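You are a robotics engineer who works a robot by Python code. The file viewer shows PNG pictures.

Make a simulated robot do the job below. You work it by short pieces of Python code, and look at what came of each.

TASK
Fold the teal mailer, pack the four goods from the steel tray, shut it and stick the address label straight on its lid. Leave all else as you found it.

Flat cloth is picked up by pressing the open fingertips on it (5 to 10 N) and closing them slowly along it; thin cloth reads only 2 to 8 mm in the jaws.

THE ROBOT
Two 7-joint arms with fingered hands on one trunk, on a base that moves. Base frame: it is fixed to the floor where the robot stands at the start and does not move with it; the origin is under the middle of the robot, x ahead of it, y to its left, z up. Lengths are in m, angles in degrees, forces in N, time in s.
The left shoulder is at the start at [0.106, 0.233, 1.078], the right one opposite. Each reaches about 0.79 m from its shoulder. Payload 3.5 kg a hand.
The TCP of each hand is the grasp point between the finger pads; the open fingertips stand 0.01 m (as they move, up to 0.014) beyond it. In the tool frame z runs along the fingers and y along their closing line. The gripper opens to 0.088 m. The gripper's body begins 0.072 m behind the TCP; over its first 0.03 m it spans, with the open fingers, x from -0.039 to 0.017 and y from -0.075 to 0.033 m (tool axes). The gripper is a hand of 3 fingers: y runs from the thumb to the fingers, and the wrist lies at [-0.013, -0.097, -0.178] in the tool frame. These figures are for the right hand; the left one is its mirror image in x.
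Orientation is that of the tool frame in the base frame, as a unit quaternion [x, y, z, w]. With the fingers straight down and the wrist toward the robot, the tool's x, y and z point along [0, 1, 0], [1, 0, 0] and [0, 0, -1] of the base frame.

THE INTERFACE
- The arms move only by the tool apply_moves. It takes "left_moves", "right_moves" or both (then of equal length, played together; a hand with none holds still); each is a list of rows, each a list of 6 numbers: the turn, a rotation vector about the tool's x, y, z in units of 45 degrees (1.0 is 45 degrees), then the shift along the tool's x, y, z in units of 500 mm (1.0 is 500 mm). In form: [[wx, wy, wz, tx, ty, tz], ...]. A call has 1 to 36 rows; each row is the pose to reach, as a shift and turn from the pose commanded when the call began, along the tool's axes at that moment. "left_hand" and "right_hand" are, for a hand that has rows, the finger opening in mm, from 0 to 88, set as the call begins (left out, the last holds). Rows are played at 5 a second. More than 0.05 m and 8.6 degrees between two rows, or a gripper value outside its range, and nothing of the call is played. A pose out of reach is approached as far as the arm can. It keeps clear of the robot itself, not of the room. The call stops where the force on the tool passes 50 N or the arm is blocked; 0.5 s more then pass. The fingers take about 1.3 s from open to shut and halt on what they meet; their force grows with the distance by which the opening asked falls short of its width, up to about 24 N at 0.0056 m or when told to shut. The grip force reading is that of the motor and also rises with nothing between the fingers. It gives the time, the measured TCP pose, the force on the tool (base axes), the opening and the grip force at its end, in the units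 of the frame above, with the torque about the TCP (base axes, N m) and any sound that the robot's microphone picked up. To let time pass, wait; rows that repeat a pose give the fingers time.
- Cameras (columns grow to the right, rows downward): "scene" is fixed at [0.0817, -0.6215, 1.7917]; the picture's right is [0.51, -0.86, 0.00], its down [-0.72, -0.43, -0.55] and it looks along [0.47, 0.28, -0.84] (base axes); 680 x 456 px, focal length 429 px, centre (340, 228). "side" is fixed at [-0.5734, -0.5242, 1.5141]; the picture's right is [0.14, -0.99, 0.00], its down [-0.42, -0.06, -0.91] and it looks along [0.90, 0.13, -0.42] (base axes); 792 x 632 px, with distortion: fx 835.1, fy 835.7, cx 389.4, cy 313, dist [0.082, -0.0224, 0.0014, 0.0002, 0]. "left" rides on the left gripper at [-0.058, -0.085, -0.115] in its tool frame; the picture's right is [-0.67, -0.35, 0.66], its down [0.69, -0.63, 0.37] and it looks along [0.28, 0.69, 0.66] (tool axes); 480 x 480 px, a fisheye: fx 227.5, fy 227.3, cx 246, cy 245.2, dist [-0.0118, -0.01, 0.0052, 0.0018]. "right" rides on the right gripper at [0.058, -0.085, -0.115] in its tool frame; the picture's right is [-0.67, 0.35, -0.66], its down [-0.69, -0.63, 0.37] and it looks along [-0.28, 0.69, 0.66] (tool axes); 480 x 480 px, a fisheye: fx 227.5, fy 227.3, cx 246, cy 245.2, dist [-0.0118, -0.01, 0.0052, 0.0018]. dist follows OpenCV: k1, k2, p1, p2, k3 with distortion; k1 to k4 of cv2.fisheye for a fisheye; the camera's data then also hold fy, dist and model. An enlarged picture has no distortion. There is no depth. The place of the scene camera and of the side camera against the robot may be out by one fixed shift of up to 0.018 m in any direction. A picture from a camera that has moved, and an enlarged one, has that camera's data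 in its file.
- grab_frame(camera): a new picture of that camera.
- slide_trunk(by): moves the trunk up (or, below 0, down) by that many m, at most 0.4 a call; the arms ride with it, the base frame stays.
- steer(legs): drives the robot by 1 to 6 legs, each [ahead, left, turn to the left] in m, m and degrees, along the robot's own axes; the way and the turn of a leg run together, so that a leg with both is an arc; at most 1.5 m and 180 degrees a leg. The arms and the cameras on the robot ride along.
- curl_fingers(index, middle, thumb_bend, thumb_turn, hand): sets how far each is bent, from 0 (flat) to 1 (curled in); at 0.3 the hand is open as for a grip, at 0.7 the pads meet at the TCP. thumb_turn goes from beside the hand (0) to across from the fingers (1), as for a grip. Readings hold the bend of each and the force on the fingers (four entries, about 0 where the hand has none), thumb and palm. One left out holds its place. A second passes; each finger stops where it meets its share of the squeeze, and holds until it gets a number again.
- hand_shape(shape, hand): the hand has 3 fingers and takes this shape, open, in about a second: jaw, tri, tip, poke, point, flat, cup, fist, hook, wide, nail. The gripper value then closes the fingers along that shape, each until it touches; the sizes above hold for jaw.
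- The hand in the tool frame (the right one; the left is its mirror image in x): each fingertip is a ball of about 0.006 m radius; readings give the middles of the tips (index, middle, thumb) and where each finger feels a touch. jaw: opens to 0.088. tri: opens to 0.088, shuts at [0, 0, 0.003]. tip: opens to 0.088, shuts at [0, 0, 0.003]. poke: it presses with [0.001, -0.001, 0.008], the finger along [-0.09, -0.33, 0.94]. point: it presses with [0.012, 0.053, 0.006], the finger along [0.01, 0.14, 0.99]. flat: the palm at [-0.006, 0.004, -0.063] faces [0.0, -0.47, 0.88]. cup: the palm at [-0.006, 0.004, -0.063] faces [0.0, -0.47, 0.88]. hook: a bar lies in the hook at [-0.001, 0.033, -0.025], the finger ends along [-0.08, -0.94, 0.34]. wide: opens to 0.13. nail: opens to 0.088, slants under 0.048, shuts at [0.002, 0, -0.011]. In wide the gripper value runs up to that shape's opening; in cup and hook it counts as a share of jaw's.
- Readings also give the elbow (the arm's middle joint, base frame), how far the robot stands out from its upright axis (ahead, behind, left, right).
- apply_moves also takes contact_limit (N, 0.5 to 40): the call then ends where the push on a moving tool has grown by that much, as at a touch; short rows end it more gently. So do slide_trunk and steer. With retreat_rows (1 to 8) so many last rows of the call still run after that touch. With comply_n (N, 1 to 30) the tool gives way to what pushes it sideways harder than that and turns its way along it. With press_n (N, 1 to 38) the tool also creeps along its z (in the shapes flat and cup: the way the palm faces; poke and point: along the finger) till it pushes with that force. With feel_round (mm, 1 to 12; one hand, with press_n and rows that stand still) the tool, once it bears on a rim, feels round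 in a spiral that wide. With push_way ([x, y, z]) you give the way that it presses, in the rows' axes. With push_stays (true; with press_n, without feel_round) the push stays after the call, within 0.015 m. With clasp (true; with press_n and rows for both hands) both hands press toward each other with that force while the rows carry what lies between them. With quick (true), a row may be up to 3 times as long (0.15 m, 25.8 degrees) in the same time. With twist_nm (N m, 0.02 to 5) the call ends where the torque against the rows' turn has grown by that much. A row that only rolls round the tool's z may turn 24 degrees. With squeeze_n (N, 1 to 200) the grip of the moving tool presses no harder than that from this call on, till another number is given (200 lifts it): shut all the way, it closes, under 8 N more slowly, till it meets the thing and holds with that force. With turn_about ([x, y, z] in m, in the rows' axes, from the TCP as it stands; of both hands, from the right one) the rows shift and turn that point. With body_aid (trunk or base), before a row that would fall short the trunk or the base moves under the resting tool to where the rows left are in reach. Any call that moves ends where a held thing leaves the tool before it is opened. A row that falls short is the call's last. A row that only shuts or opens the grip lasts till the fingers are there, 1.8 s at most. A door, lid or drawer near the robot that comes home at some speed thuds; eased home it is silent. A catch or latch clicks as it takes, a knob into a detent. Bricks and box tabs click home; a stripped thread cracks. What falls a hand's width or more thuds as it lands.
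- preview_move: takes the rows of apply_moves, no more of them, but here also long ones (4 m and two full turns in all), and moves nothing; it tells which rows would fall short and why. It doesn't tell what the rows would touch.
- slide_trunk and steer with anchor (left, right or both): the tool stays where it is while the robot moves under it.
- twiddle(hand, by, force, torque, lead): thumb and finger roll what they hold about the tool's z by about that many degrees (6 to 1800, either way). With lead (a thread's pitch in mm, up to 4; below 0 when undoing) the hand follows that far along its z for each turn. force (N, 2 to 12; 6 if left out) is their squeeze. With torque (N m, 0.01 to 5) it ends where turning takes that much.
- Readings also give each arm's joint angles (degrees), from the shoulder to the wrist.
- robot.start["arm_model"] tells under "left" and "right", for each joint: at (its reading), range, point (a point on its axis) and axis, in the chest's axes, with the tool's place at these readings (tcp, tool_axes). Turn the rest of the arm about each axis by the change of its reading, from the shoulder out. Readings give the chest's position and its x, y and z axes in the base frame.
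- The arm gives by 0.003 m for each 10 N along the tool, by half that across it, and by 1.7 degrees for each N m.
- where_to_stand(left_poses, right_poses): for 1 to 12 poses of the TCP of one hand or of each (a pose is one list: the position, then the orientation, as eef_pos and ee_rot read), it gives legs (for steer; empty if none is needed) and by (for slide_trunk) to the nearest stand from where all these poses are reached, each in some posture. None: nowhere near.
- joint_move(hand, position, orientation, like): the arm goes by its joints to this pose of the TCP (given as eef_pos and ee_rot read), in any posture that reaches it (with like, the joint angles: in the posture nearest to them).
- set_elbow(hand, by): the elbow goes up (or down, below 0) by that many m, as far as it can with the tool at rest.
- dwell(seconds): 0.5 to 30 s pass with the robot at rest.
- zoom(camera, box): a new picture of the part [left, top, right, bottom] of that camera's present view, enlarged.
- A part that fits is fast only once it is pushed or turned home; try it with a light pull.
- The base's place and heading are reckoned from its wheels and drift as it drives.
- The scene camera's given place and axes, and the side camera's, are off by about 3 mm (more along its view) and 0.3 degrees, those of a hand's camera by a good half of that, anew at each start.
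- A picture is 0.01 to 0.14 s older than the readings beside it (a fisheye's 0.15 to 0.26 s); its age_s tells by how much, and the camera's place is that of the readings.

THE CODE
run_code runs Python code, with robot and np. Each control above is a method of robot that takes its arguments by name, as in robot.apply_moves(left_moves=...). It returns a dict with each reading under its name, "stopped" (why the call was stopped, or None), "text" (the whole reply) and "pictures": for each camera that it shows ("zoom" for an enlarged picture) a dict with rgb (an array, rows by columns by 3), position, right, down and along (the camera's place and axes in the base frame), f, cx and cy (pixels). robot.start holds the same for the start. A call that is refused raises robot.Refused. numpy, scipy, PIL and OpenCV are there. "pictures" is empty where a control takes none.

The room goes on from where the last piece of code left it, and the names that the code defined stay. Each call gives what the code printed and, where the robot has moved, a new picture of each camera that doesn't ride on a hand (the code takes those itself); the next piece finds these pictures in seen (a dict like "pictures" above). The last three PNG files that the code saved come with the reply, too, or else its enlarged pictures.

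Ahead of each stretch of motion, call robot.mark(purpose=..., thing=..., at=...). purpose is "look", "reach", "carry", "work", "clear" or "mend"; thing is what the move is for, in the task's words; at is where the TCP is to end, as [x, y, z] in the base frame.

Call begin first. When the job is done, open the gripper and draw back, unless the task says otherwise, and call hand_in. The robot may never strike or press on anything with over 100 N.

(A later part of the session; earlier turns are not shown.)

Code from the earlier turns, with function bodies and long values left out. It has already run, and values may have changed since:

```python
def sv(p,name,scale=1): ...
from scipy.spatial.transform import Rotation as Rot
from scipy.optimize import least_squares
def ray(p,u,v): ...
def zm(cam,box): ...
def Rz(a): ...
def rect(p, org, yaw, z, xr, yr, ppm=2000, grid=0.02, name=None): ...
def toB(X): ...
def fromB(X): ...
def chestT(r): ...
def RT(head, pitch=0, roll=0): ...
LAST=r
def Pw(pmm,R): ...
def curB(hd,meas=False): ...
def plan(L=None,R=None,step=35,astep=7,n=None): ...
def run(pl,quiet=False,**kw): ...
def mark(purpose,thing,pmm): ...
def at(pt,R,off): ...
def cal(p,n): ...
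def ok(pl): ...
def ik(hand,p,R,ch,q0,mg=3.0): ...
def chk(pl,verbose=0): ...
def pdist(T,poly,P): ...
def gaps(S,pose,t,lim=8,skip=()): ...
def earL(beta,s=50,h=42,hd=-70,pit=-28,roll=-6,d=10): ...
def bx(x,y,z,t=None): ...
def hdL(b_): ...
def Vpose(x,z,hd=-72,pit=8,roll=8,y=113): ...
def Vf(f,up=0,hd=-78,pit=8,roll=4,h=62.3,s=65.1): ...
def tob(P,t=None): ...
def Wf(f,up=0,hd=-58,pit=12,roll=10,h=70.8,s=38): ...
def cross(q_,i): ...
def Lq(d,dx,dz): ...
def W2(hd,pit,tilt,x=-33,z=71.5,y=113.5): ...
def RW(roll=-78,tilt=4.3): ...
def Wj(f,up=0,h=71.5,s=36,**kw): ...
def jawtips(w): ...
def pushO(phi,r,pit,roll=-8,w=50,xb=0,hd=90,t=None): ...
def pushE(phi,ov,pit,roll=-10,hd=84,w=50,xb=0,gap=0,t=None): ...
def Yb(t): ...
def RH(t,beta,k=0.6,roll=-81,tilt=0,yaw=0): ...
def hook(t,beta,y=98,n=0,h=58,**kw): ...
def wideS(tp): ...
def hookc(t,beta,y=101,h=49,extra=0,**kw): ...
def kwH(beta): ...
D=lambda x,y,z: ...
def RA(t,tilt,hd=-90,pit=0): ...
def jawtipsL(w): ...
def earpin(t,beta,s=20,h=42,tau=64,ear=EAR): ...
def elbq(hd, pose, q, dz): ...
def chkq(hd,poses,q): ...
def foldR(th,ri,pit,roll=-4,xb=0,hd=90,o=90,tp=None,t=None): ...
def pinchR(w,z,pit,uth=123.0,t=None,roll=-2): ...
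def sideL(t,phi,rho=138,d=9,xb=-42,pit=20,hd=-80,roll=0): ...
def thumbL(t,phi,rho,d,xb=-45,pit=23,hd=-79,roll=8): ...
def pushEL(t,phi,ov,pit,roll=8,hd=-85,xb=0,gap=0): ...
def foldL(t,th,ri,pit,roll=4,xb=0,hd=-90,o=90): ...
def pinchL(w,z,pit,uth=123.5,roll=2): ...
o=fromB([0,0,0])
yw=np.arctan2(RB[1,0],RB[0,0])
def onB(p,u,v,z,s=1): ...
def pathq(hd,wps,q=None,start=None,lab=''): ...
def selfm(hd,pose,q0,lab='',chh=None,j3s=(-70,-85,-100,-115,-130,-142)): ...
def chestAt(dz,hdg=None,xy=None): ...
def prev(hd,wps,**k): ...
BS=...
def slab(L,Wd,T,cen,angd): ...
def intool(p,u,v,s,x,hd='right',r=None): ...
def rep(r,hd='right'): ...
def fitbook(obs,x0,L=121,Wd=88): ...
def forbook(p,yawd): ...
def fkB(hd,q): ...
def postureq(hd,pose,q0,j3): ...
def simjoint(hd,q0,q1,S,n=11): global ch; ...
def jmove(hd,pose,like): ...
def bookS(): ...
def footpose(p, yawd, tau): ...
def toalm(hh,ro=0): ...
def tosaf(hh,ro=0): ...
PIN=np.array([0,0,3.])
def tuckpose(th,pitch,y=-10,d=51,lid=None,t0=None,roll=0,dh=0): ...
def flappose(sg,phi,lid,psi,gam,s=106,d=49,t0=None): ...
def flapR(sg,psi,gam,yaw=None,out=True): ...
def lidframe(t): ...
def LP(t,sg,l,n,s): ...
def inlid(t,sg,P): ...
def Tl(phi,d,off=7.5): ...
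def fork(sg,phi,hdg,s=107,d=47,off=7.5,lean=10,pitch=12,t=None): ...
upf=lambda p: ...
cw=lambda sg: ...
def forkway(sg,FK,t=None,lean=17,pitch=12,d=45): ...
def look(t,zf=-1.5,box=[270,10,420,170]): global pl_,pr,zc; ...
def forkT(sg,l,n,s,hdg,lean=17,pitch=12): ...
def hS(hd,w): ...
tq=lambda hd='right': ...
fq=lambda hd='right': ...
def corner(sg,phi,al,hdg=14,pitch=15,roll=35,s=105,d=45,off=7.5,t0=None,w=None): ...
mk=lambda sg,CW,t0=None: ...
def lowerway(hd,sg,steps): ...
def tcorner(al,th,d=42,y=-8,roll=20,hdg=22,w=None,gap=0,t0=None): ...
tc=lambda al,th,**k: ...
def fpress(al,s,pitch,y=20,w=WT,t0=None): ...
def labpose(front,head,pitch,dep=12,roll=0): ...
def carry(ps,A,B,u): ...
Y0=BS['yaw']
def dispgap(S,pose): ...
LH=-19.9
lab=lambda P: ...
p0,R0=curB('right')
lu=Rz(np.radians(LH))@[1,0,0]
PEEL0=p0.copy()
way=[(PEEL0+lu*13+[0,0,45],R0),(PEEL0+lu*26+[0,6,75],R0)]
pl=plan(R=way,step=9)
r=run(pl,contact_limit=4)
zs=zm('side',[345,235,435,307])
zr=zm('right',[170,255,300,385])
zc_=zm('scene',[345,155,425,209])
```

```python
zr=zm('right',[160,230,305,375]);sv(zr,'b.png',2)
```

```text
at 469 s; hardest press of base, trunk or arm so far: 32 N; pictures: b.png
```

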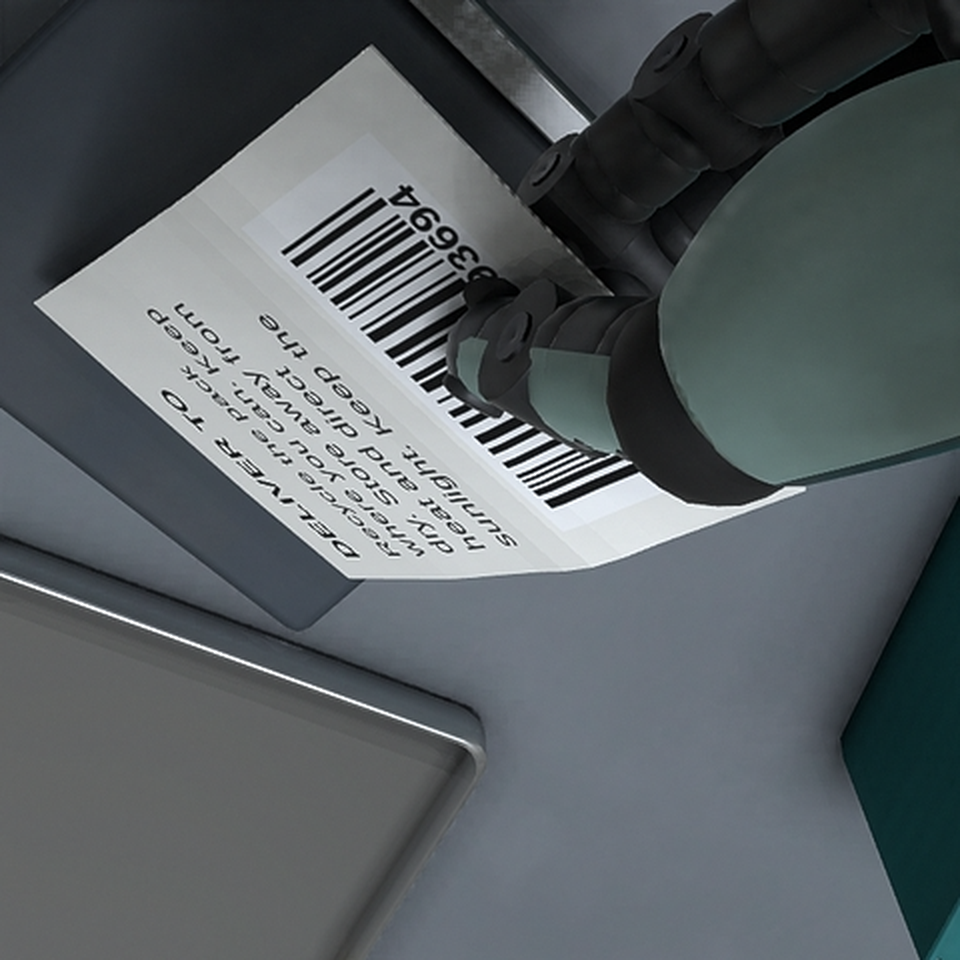

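```python
LW=75.;LL=114.
def labpt(x,s,y):
    # x: fx,fy,fz,head,pitch(down+),roll,h1,h2
    R=Rz(np.radians(x[3]))@Rot.from_euler('y',x[4],degrees=True).as_matrix()@Rot.from_euler('x',x[5],degrees=True).as_matrix()
    seg=LL/3;P=np.zeros(3);a=0
    for i in range(3):
        l=np.clip(s-i*seg,0,seg);a+=[0,x[6],x[7]][i]
        P=P+l*np.array([np.cos(np.radians(a)),0,-np.sin(np.radians(a))])
    return np.array(x[:3])+R@(P+[0,y,0])
def fitlab(x0,obs,offw=0.3):
    def f(x):
        r=[]
        for p,sc,s,y,u,v,fx,w in obs:
            o_,d=ray(p,(u+.5)/sc-.5,(v+.5)/sc-.5)
            P=labpt(x,s,y)+(x[8:11] if fx==1 else x[11:14] if fx==2 else 0)
            wv=fromB(P/1000)-o_;r+=list((wv-d*(wv@d))*1000*w)
        return np.array(r+list(offw*x[8:14]))
    o_=least_squares(f,np.r_[x0,np.zeros(6)])
    print(o_.x.round(1),'res',np.linalg.norm(o_.fun[:-6].reshape(-1,3),axis=1).round(1));return o_.x
S_=cal(zs,'side');C_=cal(zc_,'scene');H=LW/2
obs=[(zr,2,0,-H,371,44,0,2),(zr,2,0,H,804,488,0,2),(zr,2,114,-H,35,301,0,2),(zr,2,114,H,350,578,0,2),(zr,2,38,H,590,568,0,1),
(S_,1,0,H,130,146,1,1),(S_,1,0,-H,307,302,1,1),(S_,1,38,-H,470,359,1,1),(S_,1,114,-H,718,551,1,1),(S_,1,76,-H,592,446,1,.3),
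(C_,1,114,-H,434,342,2,1),(C_,1,38,-H,263,254,2,.5)]
X=fitlab([-65,-390,157,-20,20,0,18,5],obs,0.1)
pm,Rm=curB('right',True);pin=pm+Rm@np.array(PIN,float);print('pin',pin)
for s in (0,16,38,76,114): print(s,labpt(X,s,-H).round(1),labpt(X,s,H).round(1),((labpt(X,s,0)-pin)@Rz(np.radians(LH))).round(1))
```

```text
[ -65.  -389.4  159.8  -18.2   27.8    4.5   11.9    7.4    2.1   -1.8    3.5    5.8    0.1    1.3] res [0.2 0.5 0.7 0.7 0.1 0.3 0.2 0.4 0.7 0.6 0.3 0.5]
pin [ -49.1107 -392.3676  152.2354]
0 [ -77.9 -424.5  157.2] [ -52.  -354.4  162.4] [-15.9  -2.6   7.6]
16 [ -64.5 -428.9  149.8] [ -38.5 -358.8  155. ] [-1.7 -2.2  0.1]
38 [ -46.  -435.   139.5] [ -20.  -364.9  144.7] [ 17.7  -1.6 -10.1]
76 [ -18.  -443.6  115.2] [   7.9 -373.4  120.4] [ 46.9  -0.2 -34.4]
114 [   6.8 -450.7   87.4] [  32.8 -380.6   92.6] [ 72.7   1.6 -62.2]
at 469 s; hardest press of base, trunk or arm so far: 32 N; pictures: none, as the robot has not moved
```

```python
print(BS,Y0)
def labtool(X):
    pm,Rm=curB('right',True)
    far=Rm.T@(labpt(X,114,0)-pm);ax=Rm.T@(labpt(X,114,1)-labpt(X,114,0))
    return far,ax/np.linalg.norm(ax)
FAR,AX=labtool(X);print(FAR,AX)
def squareR(pitch,yaw):
    R=RT(180+yaw,pitch,0);a=R@AX;b=Rz(np.radians(yaw))@[0,1,0]
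    c=np.cross(a,b);return Rot.from_rotvec(c/np.linalg.norm(c)*np.arcsin(np.linalg.norm(c))).as_matrix()@R
def bxs(x,y,z): return np.array([BS['x'],BS['y'],0])+Rz(np.radians(BS['yaw']))@[x,y,z]
Rh=squareR(-54,BS['yaw']);hov=at(bxs(57,-19,71.5+16),Rh,FAR);print(hov)
p0,R0=curB('right')
from scipy.spatial.transform import Slerp
sl=Slerp([0,1],Rot.from_matrix([R0,Rh]))
way=[(p0+(hov[0]-p0)*t+[0,0,16*np.sin(np.pi*t)],sl(t).as_matrix()) for t in np.linspace(0,1,9)[1:]]
plc=plan(R=way,step=22);print(chk(plc,3),ok(plc))
print([ (p+R@FAR).round().tolist() for p,R in plc['right']])
```

```text
{'x': 10, 'y': -93, 'yaw': 9.3, 'f': 83.7, 'efL': 89, 'roll': 0, 'pitch': 0, 'z': 0, 'ebR': 90, 'oR': 90, 'b': 91.5, 'lid': 88.5, 'oL': 90, 'efR': 90, 'ebL': 89, 'sR': 90, 'iR': 90, 'sL': 90, 'iL': 90, 'dL': 90, 'dR': 90, 't': 90} 9.3
[-1.2445  7.5187 98.4181] [-0.9977 -0.0604 -0.0315]
(array([  -5.2721, -112.4092,  151.3954]), array([[ 0.1711, -0.57  ,  0.8036],
       [-0.9829, -0.1545,  0.0997],
       [ 0.0674, -0.807 , -0.5867]]))
   0 [ -49. -373.  157.] [  90.   52.  -95.  135.  101. -101.   -7.] [ -11. -576.  441.]
   3 [ -39. -313.  166.] [  93.   43.  -92.  125.  105. -102.  -14.] [  -8. -527.  440.]
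   6 [ -29. -253.  169.] [  93.   34.  -89.  114.  107. -102.  -23.] [ -12. -482.  432.]
   9 [ -19. -192.  164.] [  93.   25.  -87.  101.  107. -103.  -34.] [ -22. -438.  417.]
   12 [  -9. -132.  155.] [  92.   15.  -85.   86.  105. -102.  -46.] [ -40. -395.  396.]
right n 14 err 0.0 margin 9 (4, 0) maxstep 6 end q [  91.   12.  -84.   80.  104. -102.  -51.] elb [ -49. -381.  390.] {}
True True
[[23.0, -395.0, 94.0], [27.0, -373.0, 97.0], [31.0, -350.0, 100.0], [35.0, -328.0, 102.0], [39.0, -305.0, 104.0], [42.0, -283.0, 105.0], [46.0, -260.0, 105.0], [50.0, -237.0, 104.0], [53.0, -215.0, 103.0], [57.0, -192.0, 101.0], [60.0, -170.0, 98.0], [63.0, -147.0, 95.0], [66.0, -125.0, 91.0], [69.0, -103.0, 88.0]]
at 469 s; hardest press of base, trunk or arm so far: 32 N; pictures: scene, side
```

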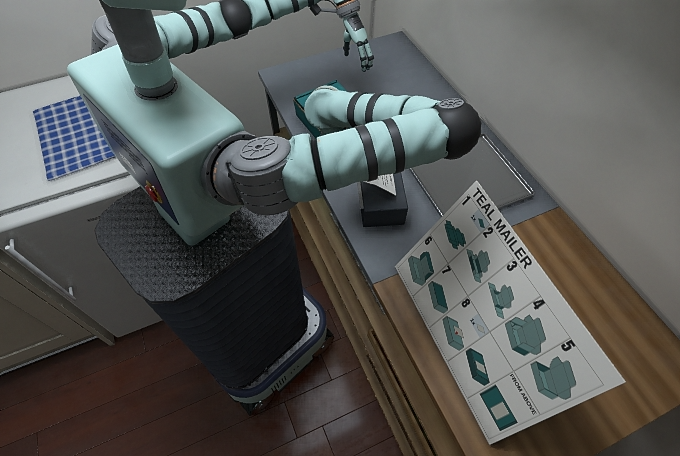

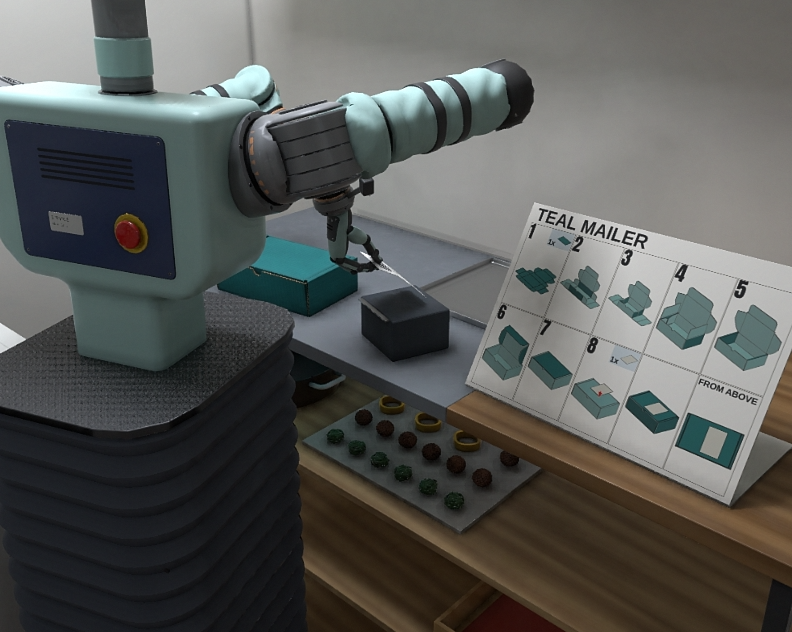

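```python
zs2=cal(zm('side',[205,220,375,330]),'side');sv(zs2,'a.png',1.4)
pl_=robot.grab_frame(camera='left')['pictures']['left'];sv(pl_,'b.png',2)
```

```text
at 469 s; hardest press of base, trunk or arm so far: 32 N; pictures: a.png, b.png
```

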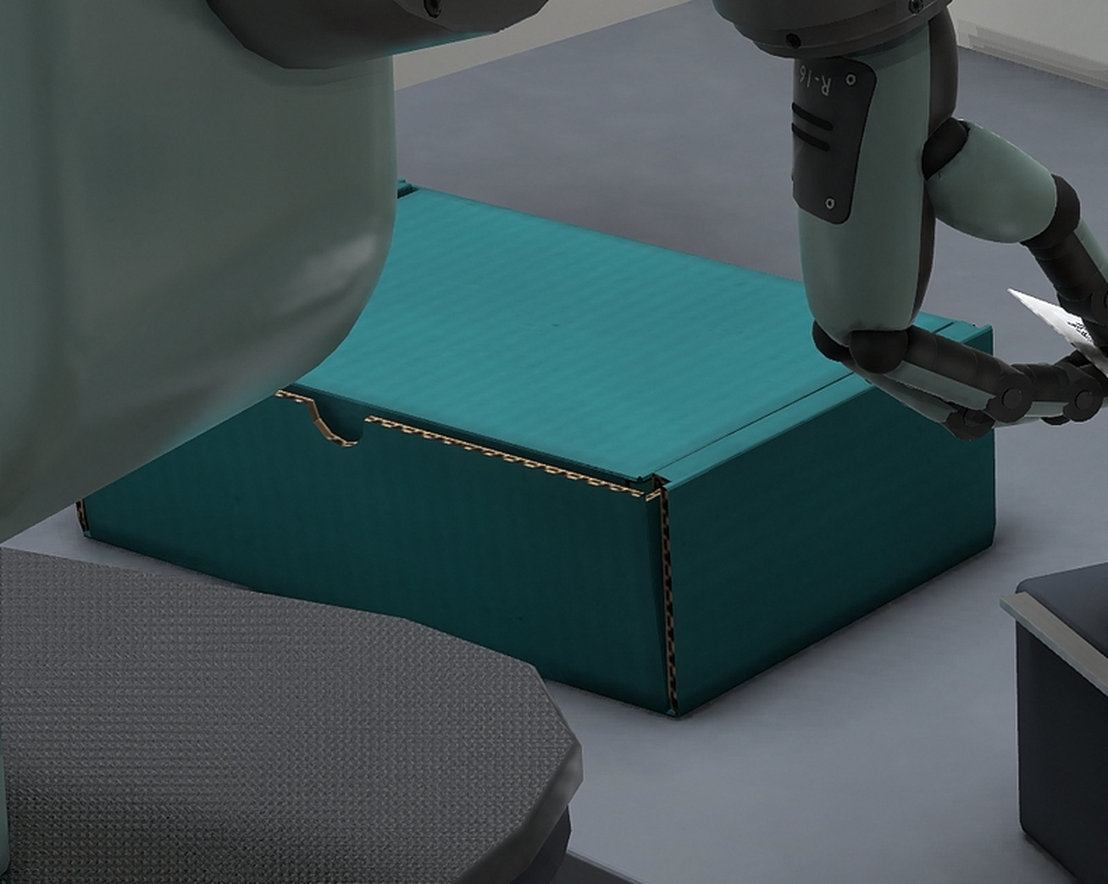

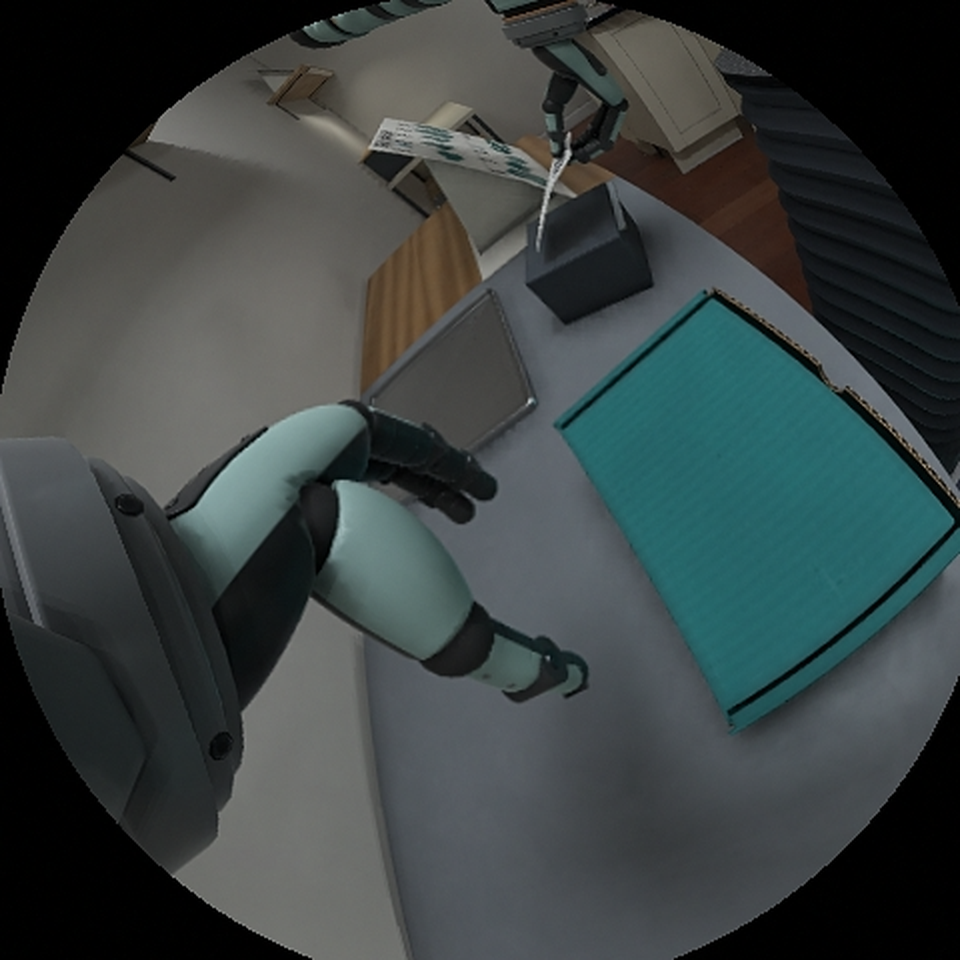

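```python
cs=[onB(pl_,u,v,71.5,2) for u,v in [(567,430),(713,298),(952,520),(728,708)]]
print(cs);cs=np.array(cs);print('centre',cs.mean(0))
def hd(a,b): d=b-a;return np.degrees(np.arctan2(d[1],d[0])).round(1),np.linalg.norm(d).round(1)
print(hd(cs[1],cs[0]),hd(cs[2],cs[3]),hd(cs[1],cs[2]),hd(cs[0],cs[3]))
a=onB(zs2,678,715,0,1.4);b=onB(zs2,994,543,0,1.4);c=onB(zs2,84,536,0,1.4);print(a,b,c,hd(a,b),hd(a,c))
a=onB(zs2,640,479,71.5,1.4);b=onB(zs2,957,321,71.5,1.4);c=onB(zs2,419,187,71.5,1.4);print(a,b,c,hd(a,b),hd(b,c),(a+c)/2)
del hd
rect(pl_,fromB(np.array([.010,-.093,0])),yw+np.radians(9.3),o[2]+.0715,(-.1,.1),(-.14,.14),3500,0.02,'a.png')
```

```text
[array([  90.7, -192.2,   71.5]), array([ -49.7, -213.7,   71.5]), array([-77.3,  -6.3,  71.5]), array([63. , 14.4, 71.5])]
centre [  6.675 -99.45   71.5  ]
(np.float64(8.7), np.float64(142.0)) (np.float64(8.4), np.float64(141.8)) (np.float64(97.6), np.float64(209.2)) (np.float64(97.6), np.float64(208.4))
[ -43.9 -214.     0. ] [ 104.3 -193.3    0. ] [-78.7  16.1   0. ] (np.float64(8.0), np.float64(149.6)) (np.float64(98.6), np.float64(232.7))
[ -47.5 -206.9   71.5] [  98.8 -185.2   71.5] [68.  26.5 71.5] (np.float64(8.4), np.float64(147.9)) (np.float64(98.3), np.float64(213.9)) [ 10.25 -90.2   71.5 ]
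at 469 s; hardest press of base, trunk or arm so far: 32 N; pictures: a.png
```

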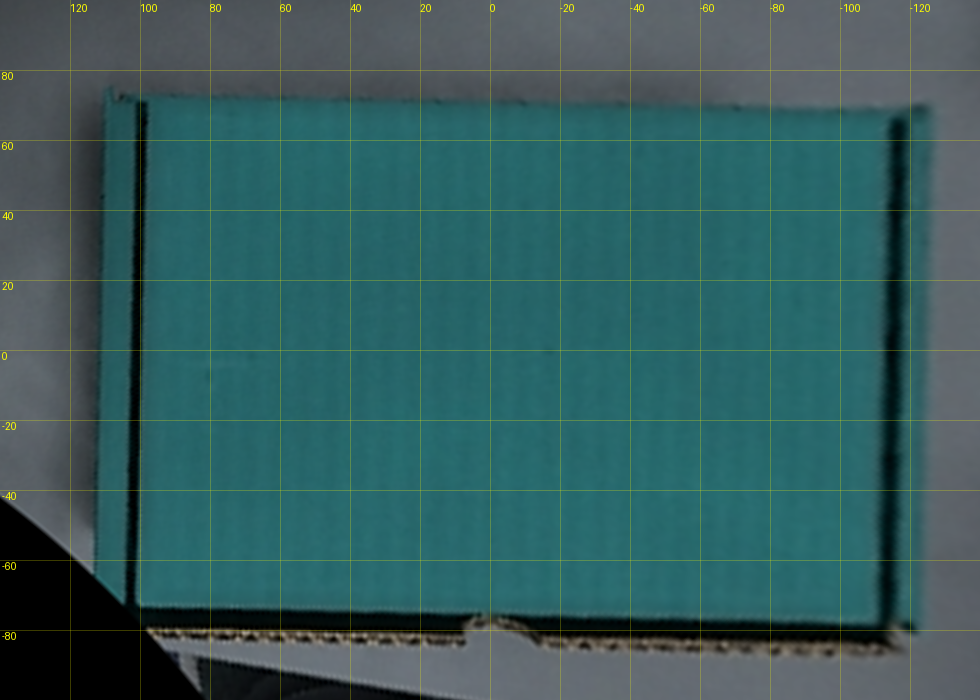

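```python
BS.update(x=7,y=-95,yaw=8.2);Y0=8.2
Rh=squareR(-54,Y0);hov=at(bx(57,-19,71.5+15),Rh,FAR)
p0,R0=curB('right');sl=Slerp([0,1],Rot.from_matrix([R0,Rh]))
ts=np.linspace(0,1,17)[1:];es=0.5*ts+0.5*(3*ts**2-2*ts**3)
plc={'right':[(p0+(hov[0]-p0)*t+[0,0,16*np.sin(np.pi*t)],sl(t).as_matrix()) for t in es]}
assert chk(plc)
mark('carry','address label',hov[0])
r=run(plc);rep(r)
pr=robot.grab_frame(camera='right')['pictures']['right'];sv(pr,'a.png',2)
pl_=robot.grab_frame(camera='left')['pictures']['left'];sv(pl_,'b.png',2)
zs=cal(zm('side',[225,190,365,325]),'side');sv(zs,'c.png',1.4)
```

```text
right n 16 err 0.0 margin 8 (4, 0) maxstep 5 end q [  91.   12.  -84.   80.  104. -102.  -49.] elb [ -49. -380.  390.] {}
t 472.7 stopped: None
  right B mm [  -9.2 -114.9  149.4] F [ 0.3  0.6 -0.3] w 0.0 g 10.1 elb [ -49. -382.  396.] q [  92.   12.  -85.   81.  105. -102.  -48.]
   right joints allow a turn about the tool's z of: [180.0, -80.0] | hardest press of base, trunk or arm so far: 32 N | stops so far: 1
t 472.7 None tips [[3.6, 3.8, 2.9], [-8.4, 3.2, 3.0], [0.2, -5.3, 1.6]] touch [[4.8, 0.2, 2.1], [-8.2, -1.0, 1.6], [-0.8, -1.1, 2.3]] [4.7, 3.4, 0.1, 0.0, 8.7, 0.0] F [ 0.3  0.6 -0.3]
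at 473 s; hardest press of base, trunk or arm so far: 32 N; pictures: scene, side, a.png, b.png, c.png
```

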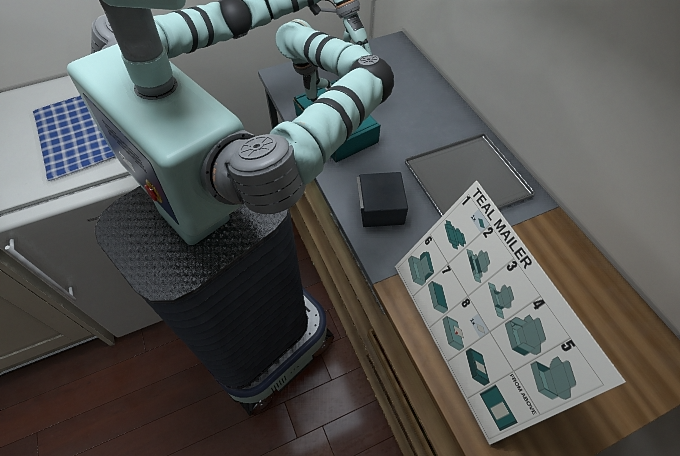

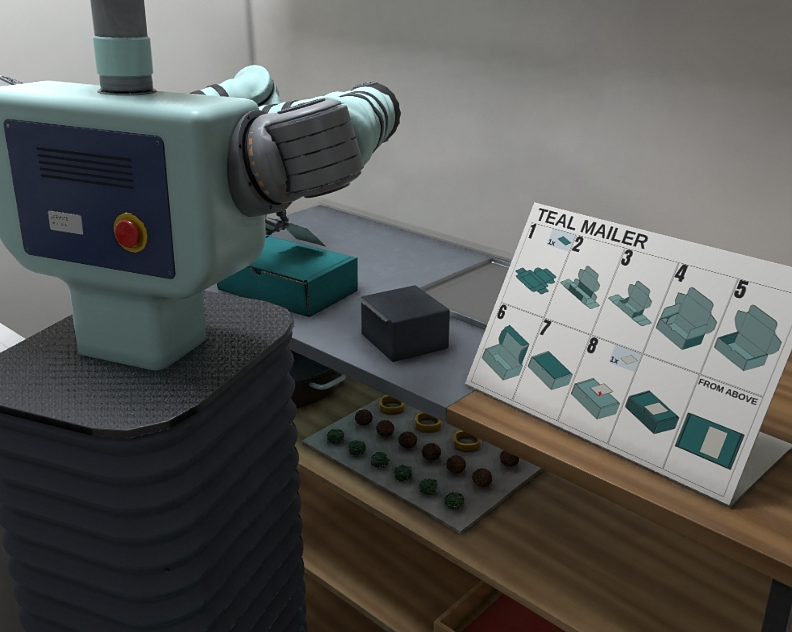

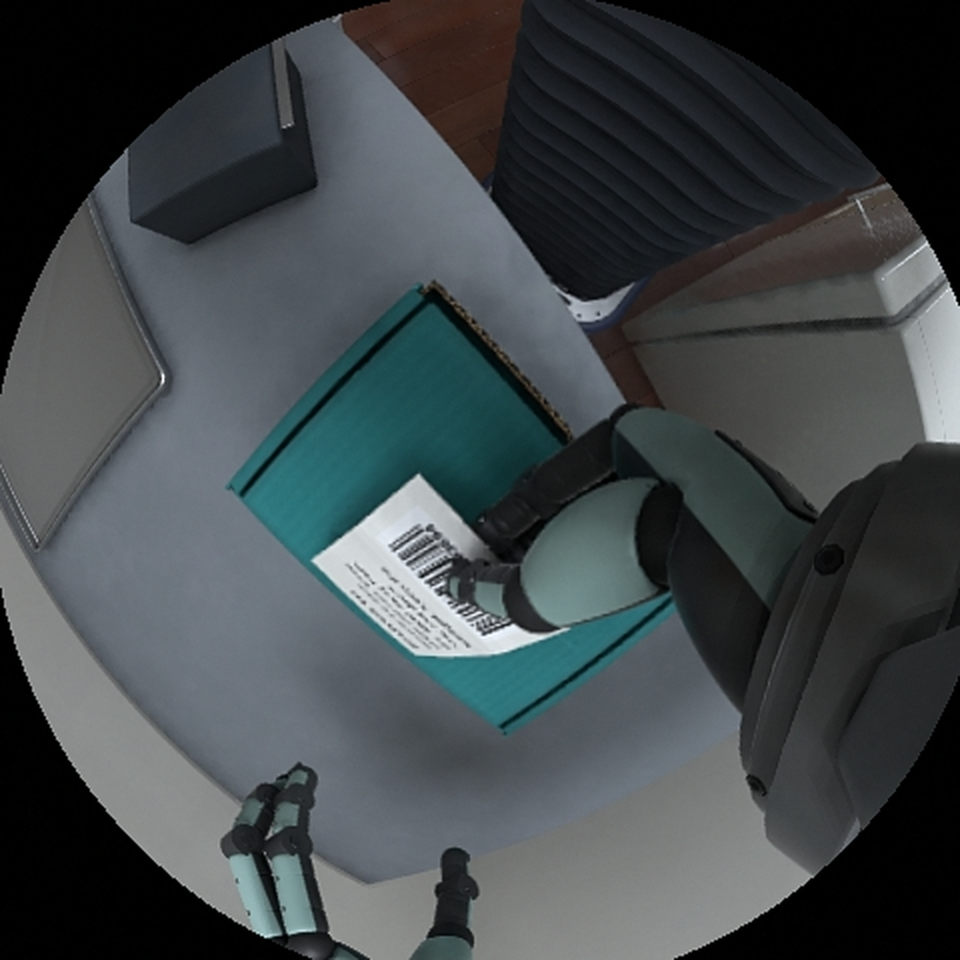

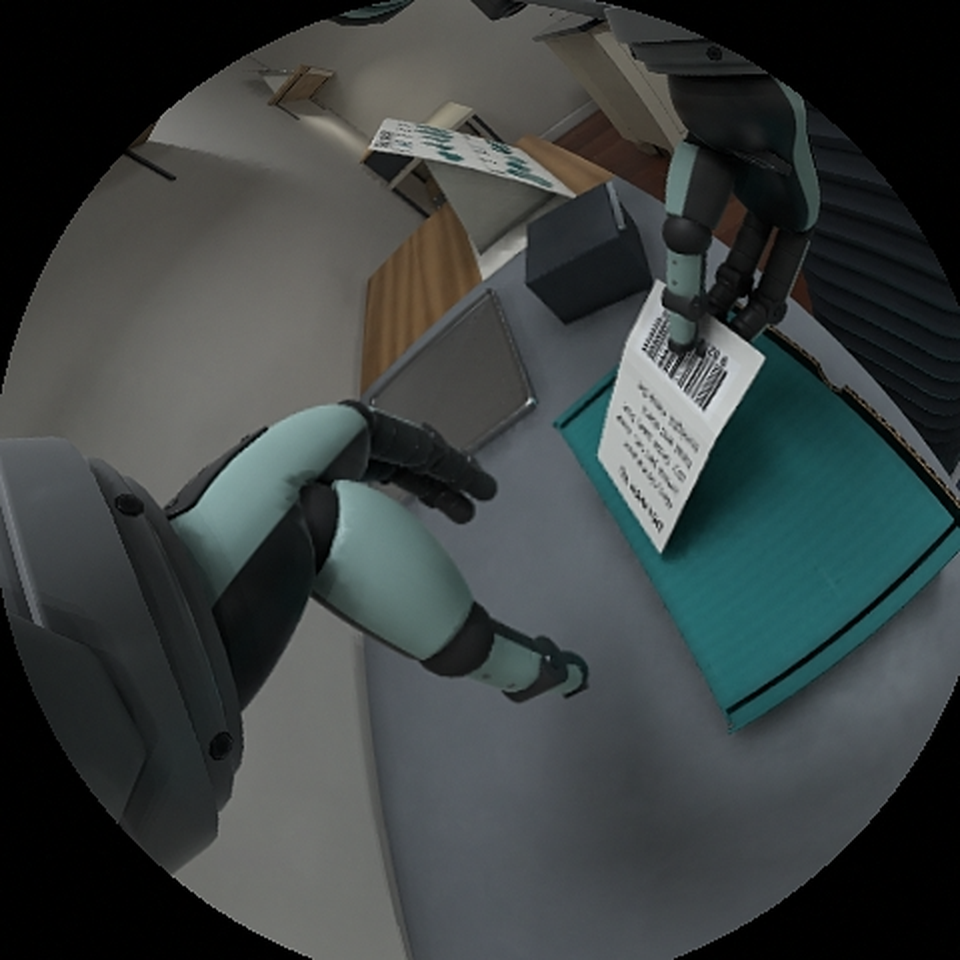

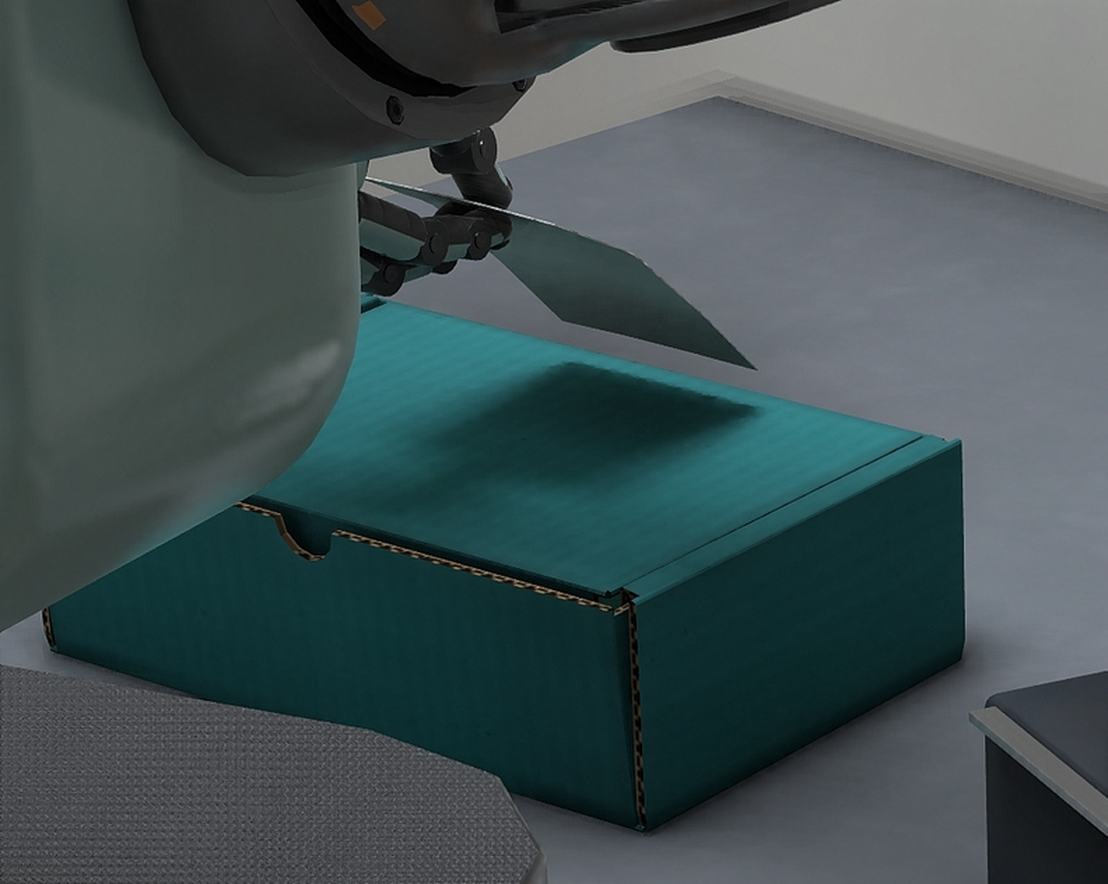

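```python
zr=zm('right',[95,135,335,375]);sv(zr,'a.png',2.4)
zl=zm('left',[255,135,480,370]);sv(zl,'b.png',2.4)
```

```text
at 473 s; hardest press of base, trunk or arm so far: 32 N; pictures: a.png, b.png
```

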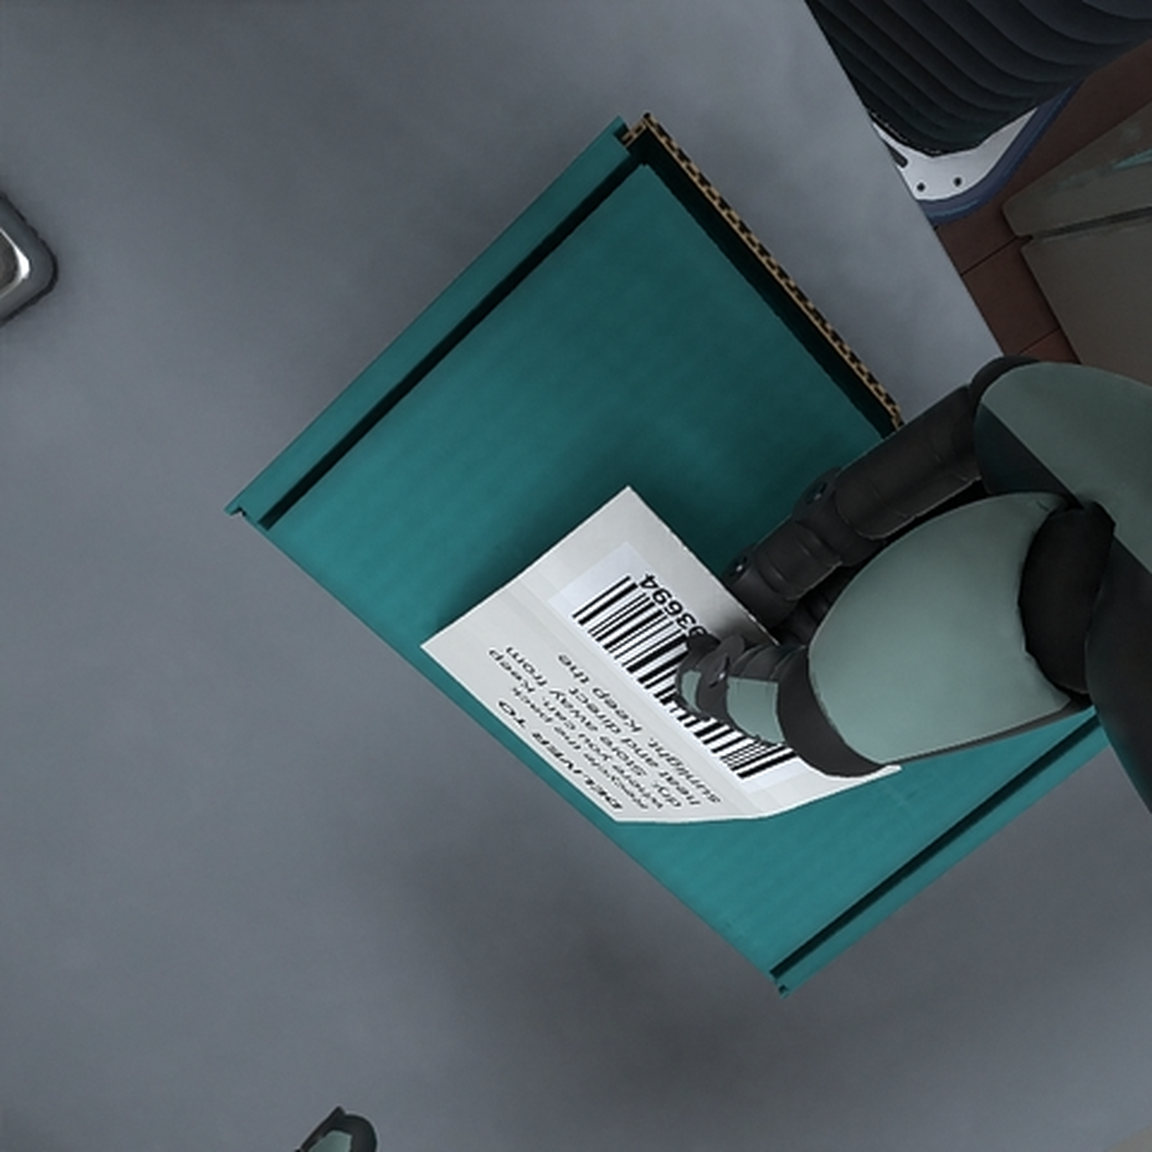

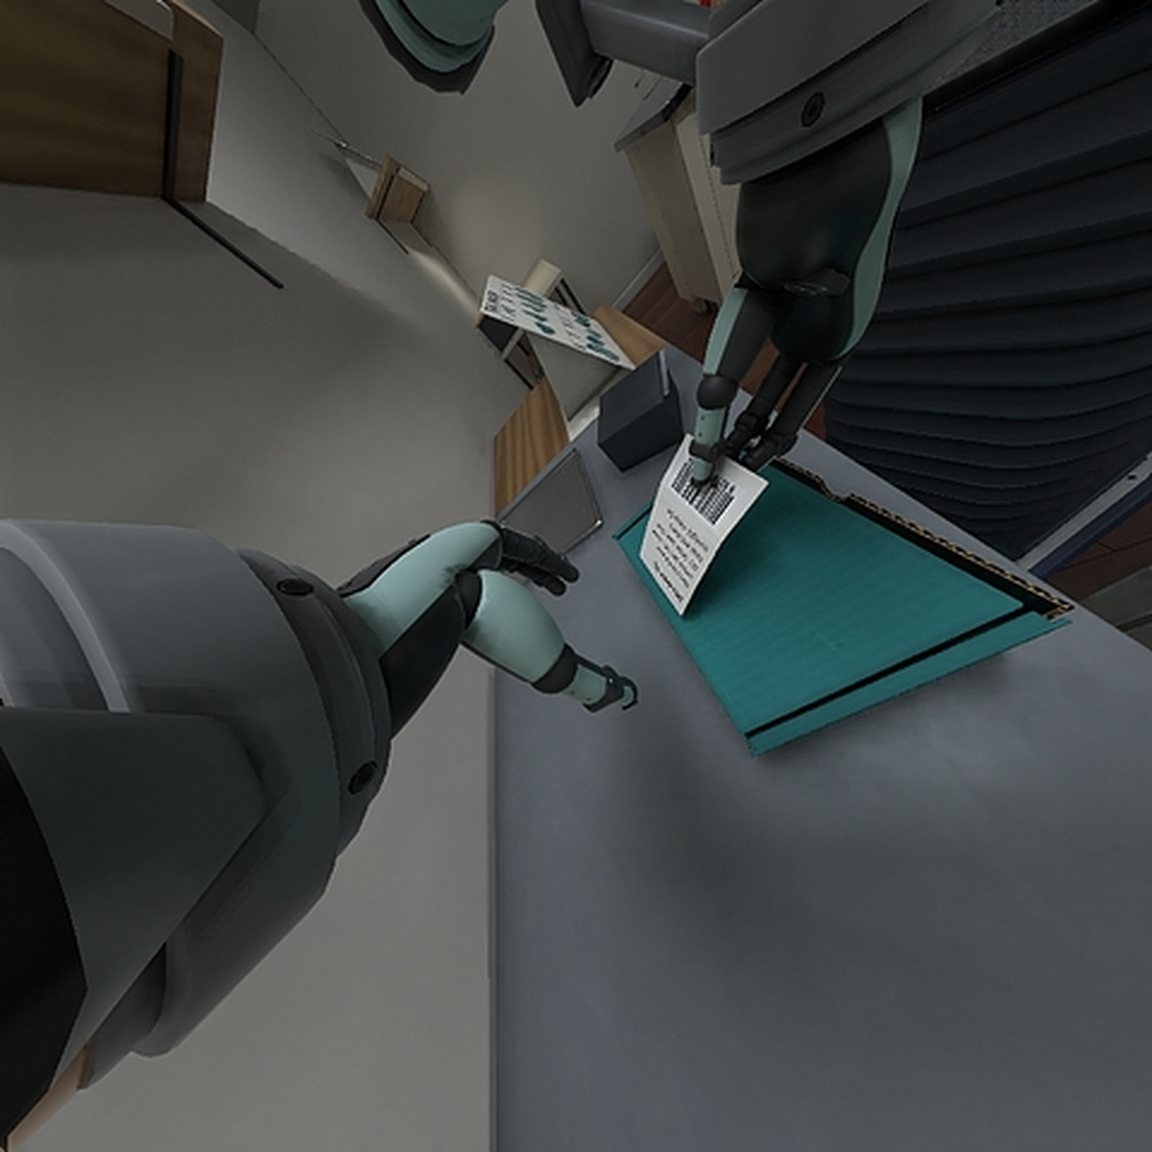

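```python
def fitboth(x0,obs,offw=0.1,wid=True):
    # params: label 8 (box frame), box x,y,yaw, offs 2x3, lid half-len, half-width
    def f(x):
        r=[];t=dict(x=x[8],y=x[9],yaw=x[10])
        for p,sc,kind,a,b,u,v,fx,w in obs:
            o_,d=ray(p,(u+.5)/sc-.5,(v+.5)/sc-.5)
            Pb=labpt(x,a,b) if kind=='lab' else np.array([a*x[17],b*x[18],71.5])
            P=bx(*Pb,t)+(x[11:14] if fx==1 else x[14:17] if fx==2 else 0)
            wv=fromB(P/1000)-o_;r+=list((wv-d*(wv@d))*1000*w)
        return np.array(r+list(offw*x[11:17])+[(x[17]-73)*.5,(x[18]-105.5)*.5])
    o_=least_squares(f,np.r_[x0,BS['x'],BS['y'],BS['yaw'],np.zeros(6),73,105.5]);x=o_.x
    print('label',x[:8].round(1),'box',x[8:11].round(1),'offs',x[11:17].round(1),x[17:].round(1),'\nres',np.linalg.norm(o_.fun[:-8].reshape(-1,3),axis=1).round(1))
    for s in (0,38,76,114): print(s,labpt(x,s,-H).round(1),labpt(x,s,H).round(1))
    return x
obs=[(zr,2.4,'lid',-1,-1,647,165,0,2),(zr,2.4,'lid',1,-1,268,531,0,2),(zr,2.4,'lid',1,1,769,973,0,2),
(zr,2.4,'lab',0,-H,628,486,0,2),(zr,2.4,'lab',0,H,900,768,0,2),(zr,2.4,'lab',114,-H,421,646,0,2),(zr,2.4,'lab',114,H,617,820,0,2),(zr,2.4,'lab',38,H,765,815,0,.7),
(pl_,2,'lid',1,-1,567,430,2,.7),(pl_,2,'lid',-1,1,952,520,2,.7),(pl_,2,'lid',1,1,728,708,2,.7),
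(pl_,2,'lab',0,-H,659,280,2,.7),(pl_,2,'lab',0,H,765,356,2,.7),(pl_,2,'lab',114,-H,599,455,2,.7),(pl_,2,'lab',114,H,661,553,2,.7),(pl_,2,'lab',38,H,716,437,2,.4),
(zs,1.4,'lid',-1,-1,606,594,1,1.5),(zs,1.4,'lid',1,-1,924,435,1,1.5),(zs,1.4,'lid',1,1,387,301,1,1.5),
(zs,1.4,'lab',114,-H,757,370,1,1.5),(zs,1.4,'lab',114,H,563,320,1,1.5),(zs,1.4,'lab',38,-H,637,258,1,.7)]
X2=fitboth([-30,-20,155,0,28,0,12,7],obs)
```

```text
label [-28.3 -17.2 155.8   0.3  29.6   0.4   0.6  26.6] box [  3.7 -95.7   8. ] offs [ -8.8 -13.1   9.1   0.8  -1.3   0.2] [ 71.4 104.3] 
res [0.9 0.4 1.  0.3 0.1 0.4 0.5 0.2 1.3 0.5 0.6 0.2 0.4 0.6 0.8 0.4 1.1 1.3 1.  0.4 0.1 0.8]
0 [-28.3 -54.7 155.5] [-28.4  20.3 156. ]
38 [  4.7 -54.5 136.8] [  4.7  20.5 137.2]
76 [ 37.6 -54.4 117.7] [ 37.5  20.6 118.1]
114 [ 58.4 -54.2  85.9] [58.3 20.8 86.4]
at 473 s; hardest press of base, trunk or arm so far: 32 N; pictures: none, as the robot has not moved
```

```python
BS.update(x=3.7,y=-95.7,yaw=8.0);Y0=8.0
pm,Rm=curB('right',True);pc,Rc=curB('right');pin=tob(pm+Rm@np.array(PIN,float));print('pin box',pin.round(1),'cmd-meas',(pc-pm).round(1))
for pit in (-54,-50,-46):
  for hh in (23,21,19):
    pose=at(bx(-35,-19,71.5+hh),squareR(pit,Y0),PIN);print(pit,hh,gaps(hS('right',0),pose,BS,10))
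ch=chestT(LAST);qL=np.array(LAST['left_joint angles'])
for hdg in (-90,-75,-60):
  for roll in (0,15,25,35):
    R=RT(Y0+hdg,0,roll);out=[]
    for xx in (46,-46):
        q1,e,er,pt=ik('left',*Pw(bx(xx,-19,80),R),ch,qL);out.append((q1.round(),round(e,1),(toB(pt[3])*1000).round()))
    print(hdg,roll,R[:,2].round(2),out)
```

```text
pin box [-13.  -17.3 147.6] cmd-meas [0.6 0.7 1. ]
-54 23 {'f:index': 7, 'f:middle': 5, 'lid:index': 6, 'lid:middle': 5, 't:index': 8, 't:middle': 7}
-54 21 {'f:index': 5, 'f:middle': 4, 'lid:index': 4, 'lid:middleT': 9, 'lid:middle': 3, 't:index': 6, 't:middle': 5}
-54 19 {'f:index': 3, 'f:middle': 2, 'lid:indexT': 8, 'lid:index': 2, 'lid:middleT': 7, 'lid:middle': 1, 't:index': 4, 't:middle': 3}
-50 23 {'f:index': 10, 'f:middle': 9, 'lid:index': 8, 'lid:middle': 6, 't:middle': 9}
-50 21 {'f:index': 8, 'f:middle': 7, 'lid:index': 6, 'lid:middleT': 9, 'lid:middle': 4, 't:index': 9, 't:middle': 7}
-50 19 {'f:index': 6, 'f:middle': 5, 'lid:indexT': 8, 'lid:index': 4, 'lid:middleT': 7, 'lid:middle': 2, 't:index': 7, 't:middle': 5}
-46 23 {'lid:index': 9, 'lid:middle': 8}
-46 21 {'f:middle': 10, 'lid:index': 7, 'lid:middleT': 9, 'lid:middle': 6, 't:middle': 10}
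-46 19 {'f:index': 9, 'f:middle': 8, 'lid:indexT': 9, 'lid:index': 5, 'lid:middleT': 7, 'lid:middle': 4, 't:index': 9, 't:middle': 8}
-90 0 [ 0.  0. -1.] [(array([ 60.,  20., -38.,  55., 112., -96., -42.]), np.float64(0.0), array([-233.,   32.,  260.])), (array([ 46.,  30., -39.,  88., 110., -96., -26.]), np.float64(0.0), array([-304.,   84.,  218.]))]
-90 15 [ 0.26  0.04 -0.97] [(array([ 51.,  25., -37.,  74.,  99., -84., -46.]), np.float64(0.0), array([-271.,   58.,  229.])), (array([ 40.,  35., -39., 101.,  95., -82., -33.]), np.float64(0.0), array([-338.,  100.,  206.]))]
-90 25 [ 0.42  0.06 -0.91] [(array([ 45.,  26., -36.,  82.,  90., -75., -50.]), np.float64(0.0), array([-296.,   66.,  210.])), (array([ 36.,  38., -41., 107.,  85., -72., -38.]), np.float64(0.0), array([-360.,  110.,  201.]))]
-90 35 [ 0.57  0.08 -0.82] [(array([ 40.,  27., -35.,  89.,  81., -67., -56.]), np.float64(0.0), array([-321.,   69.,  192.])), (array([ 30.,  38., -39., 112.,  74., -65., -43.]), np.float64(0.0), array([-387.,  107.,  185.]))]
-75 0 [ 0.  0. -1.] [(array([ 56.,  24., -41.,  66., 104., -85., -28.]), np.float64(0.0), array([-253.,   55.,  249.])), (array([ 45.,  36., -44.,  96., 100., -82., -13.]), np.float64(0.0), array([-319.,  106.,  227.]))]
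-75 15 [ 0.24  0.1  -0.97] [(array([ 48.,  26., -39.,  82.,  86., -76., -28.]), np.float64(0.0), array([-285.,   65.,  220.])), (array([ 34.,  30., -34., 106.,  81., -85., -16.]), np.float64(0.0), array([-355.,   80.,  178.]))]
-75 25 [ 0.39  0.17 -0.91] [(array([ 43.,  27., -38.,  89.,  74., -70., -30.]), np.float64(0.0), array([-306.,   68.,  202.])), (array([ 27.,  27., -32., 112.,  69., -83., -21.]), np.float64(0.0), array([-380.,   63.,  153.]))]
-75 35 [ 0.53  0.22 -0.82] [(array([ 39.,  27., -39.,  95.,  62., -63., -32.]), np.float64(0.0), array([-326.,   69.,  187.])), (array([ 22.,  26., -32., 116.,  57., -76., -28.]), np.float64(0.0), array([-405.,   52.,  139.]))]
-60 0 [ 0.  0. -1.] [(array([ 53.,  27., -42.,  75.,  92., -77., -10.]), np.float64(0.0), array([-270.,   66.,  238.])), (array([ 42.,  37., -43., 102.,  87., -78.,   4.]), np.float64(0.0), array([-334.,  107.,  216.]))]
-60 15 [ 0.2   0.16 -0.97] [(array([ 47.,  28., -42.,  88.,  73., -73.,  -7.]), np.float64(0.0), array([-291.,   71.,  218.])), (array([ 34.,  33., -39., 111.,  68., -82.,   4.]), np.float64(0.0), array([-357.,   89.,  183.]))]
-60 25 [ 0.33  0.26 -0.91] [(array([ 43.,  26., -41.,  94.,  59., -71.,  -7.]), np.float64(0.0), array([-307.,   65.,  199.])), (array([ 31.,  31., -41., 116.,  54., -81.,   3.]), np.float64(0.0), array([-372.,   81.,  169.]))]
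-60 35 [ 0.45  0.35 -0.82] [(array([ 40.,  26., -44.,  98.,  45., -68.,  -6.]), np.float64(0.0), array([-320.,   63.,  187.])), (array([ 26.,  29., -42., 119.,  40., -79.,   0.]), np.float64(0.0), array([-390.,   67.,  152.]))]
at 473 s; hardest press of base, trunk or arm so far: 32 N; pictures: none, as the robot has not moved
```

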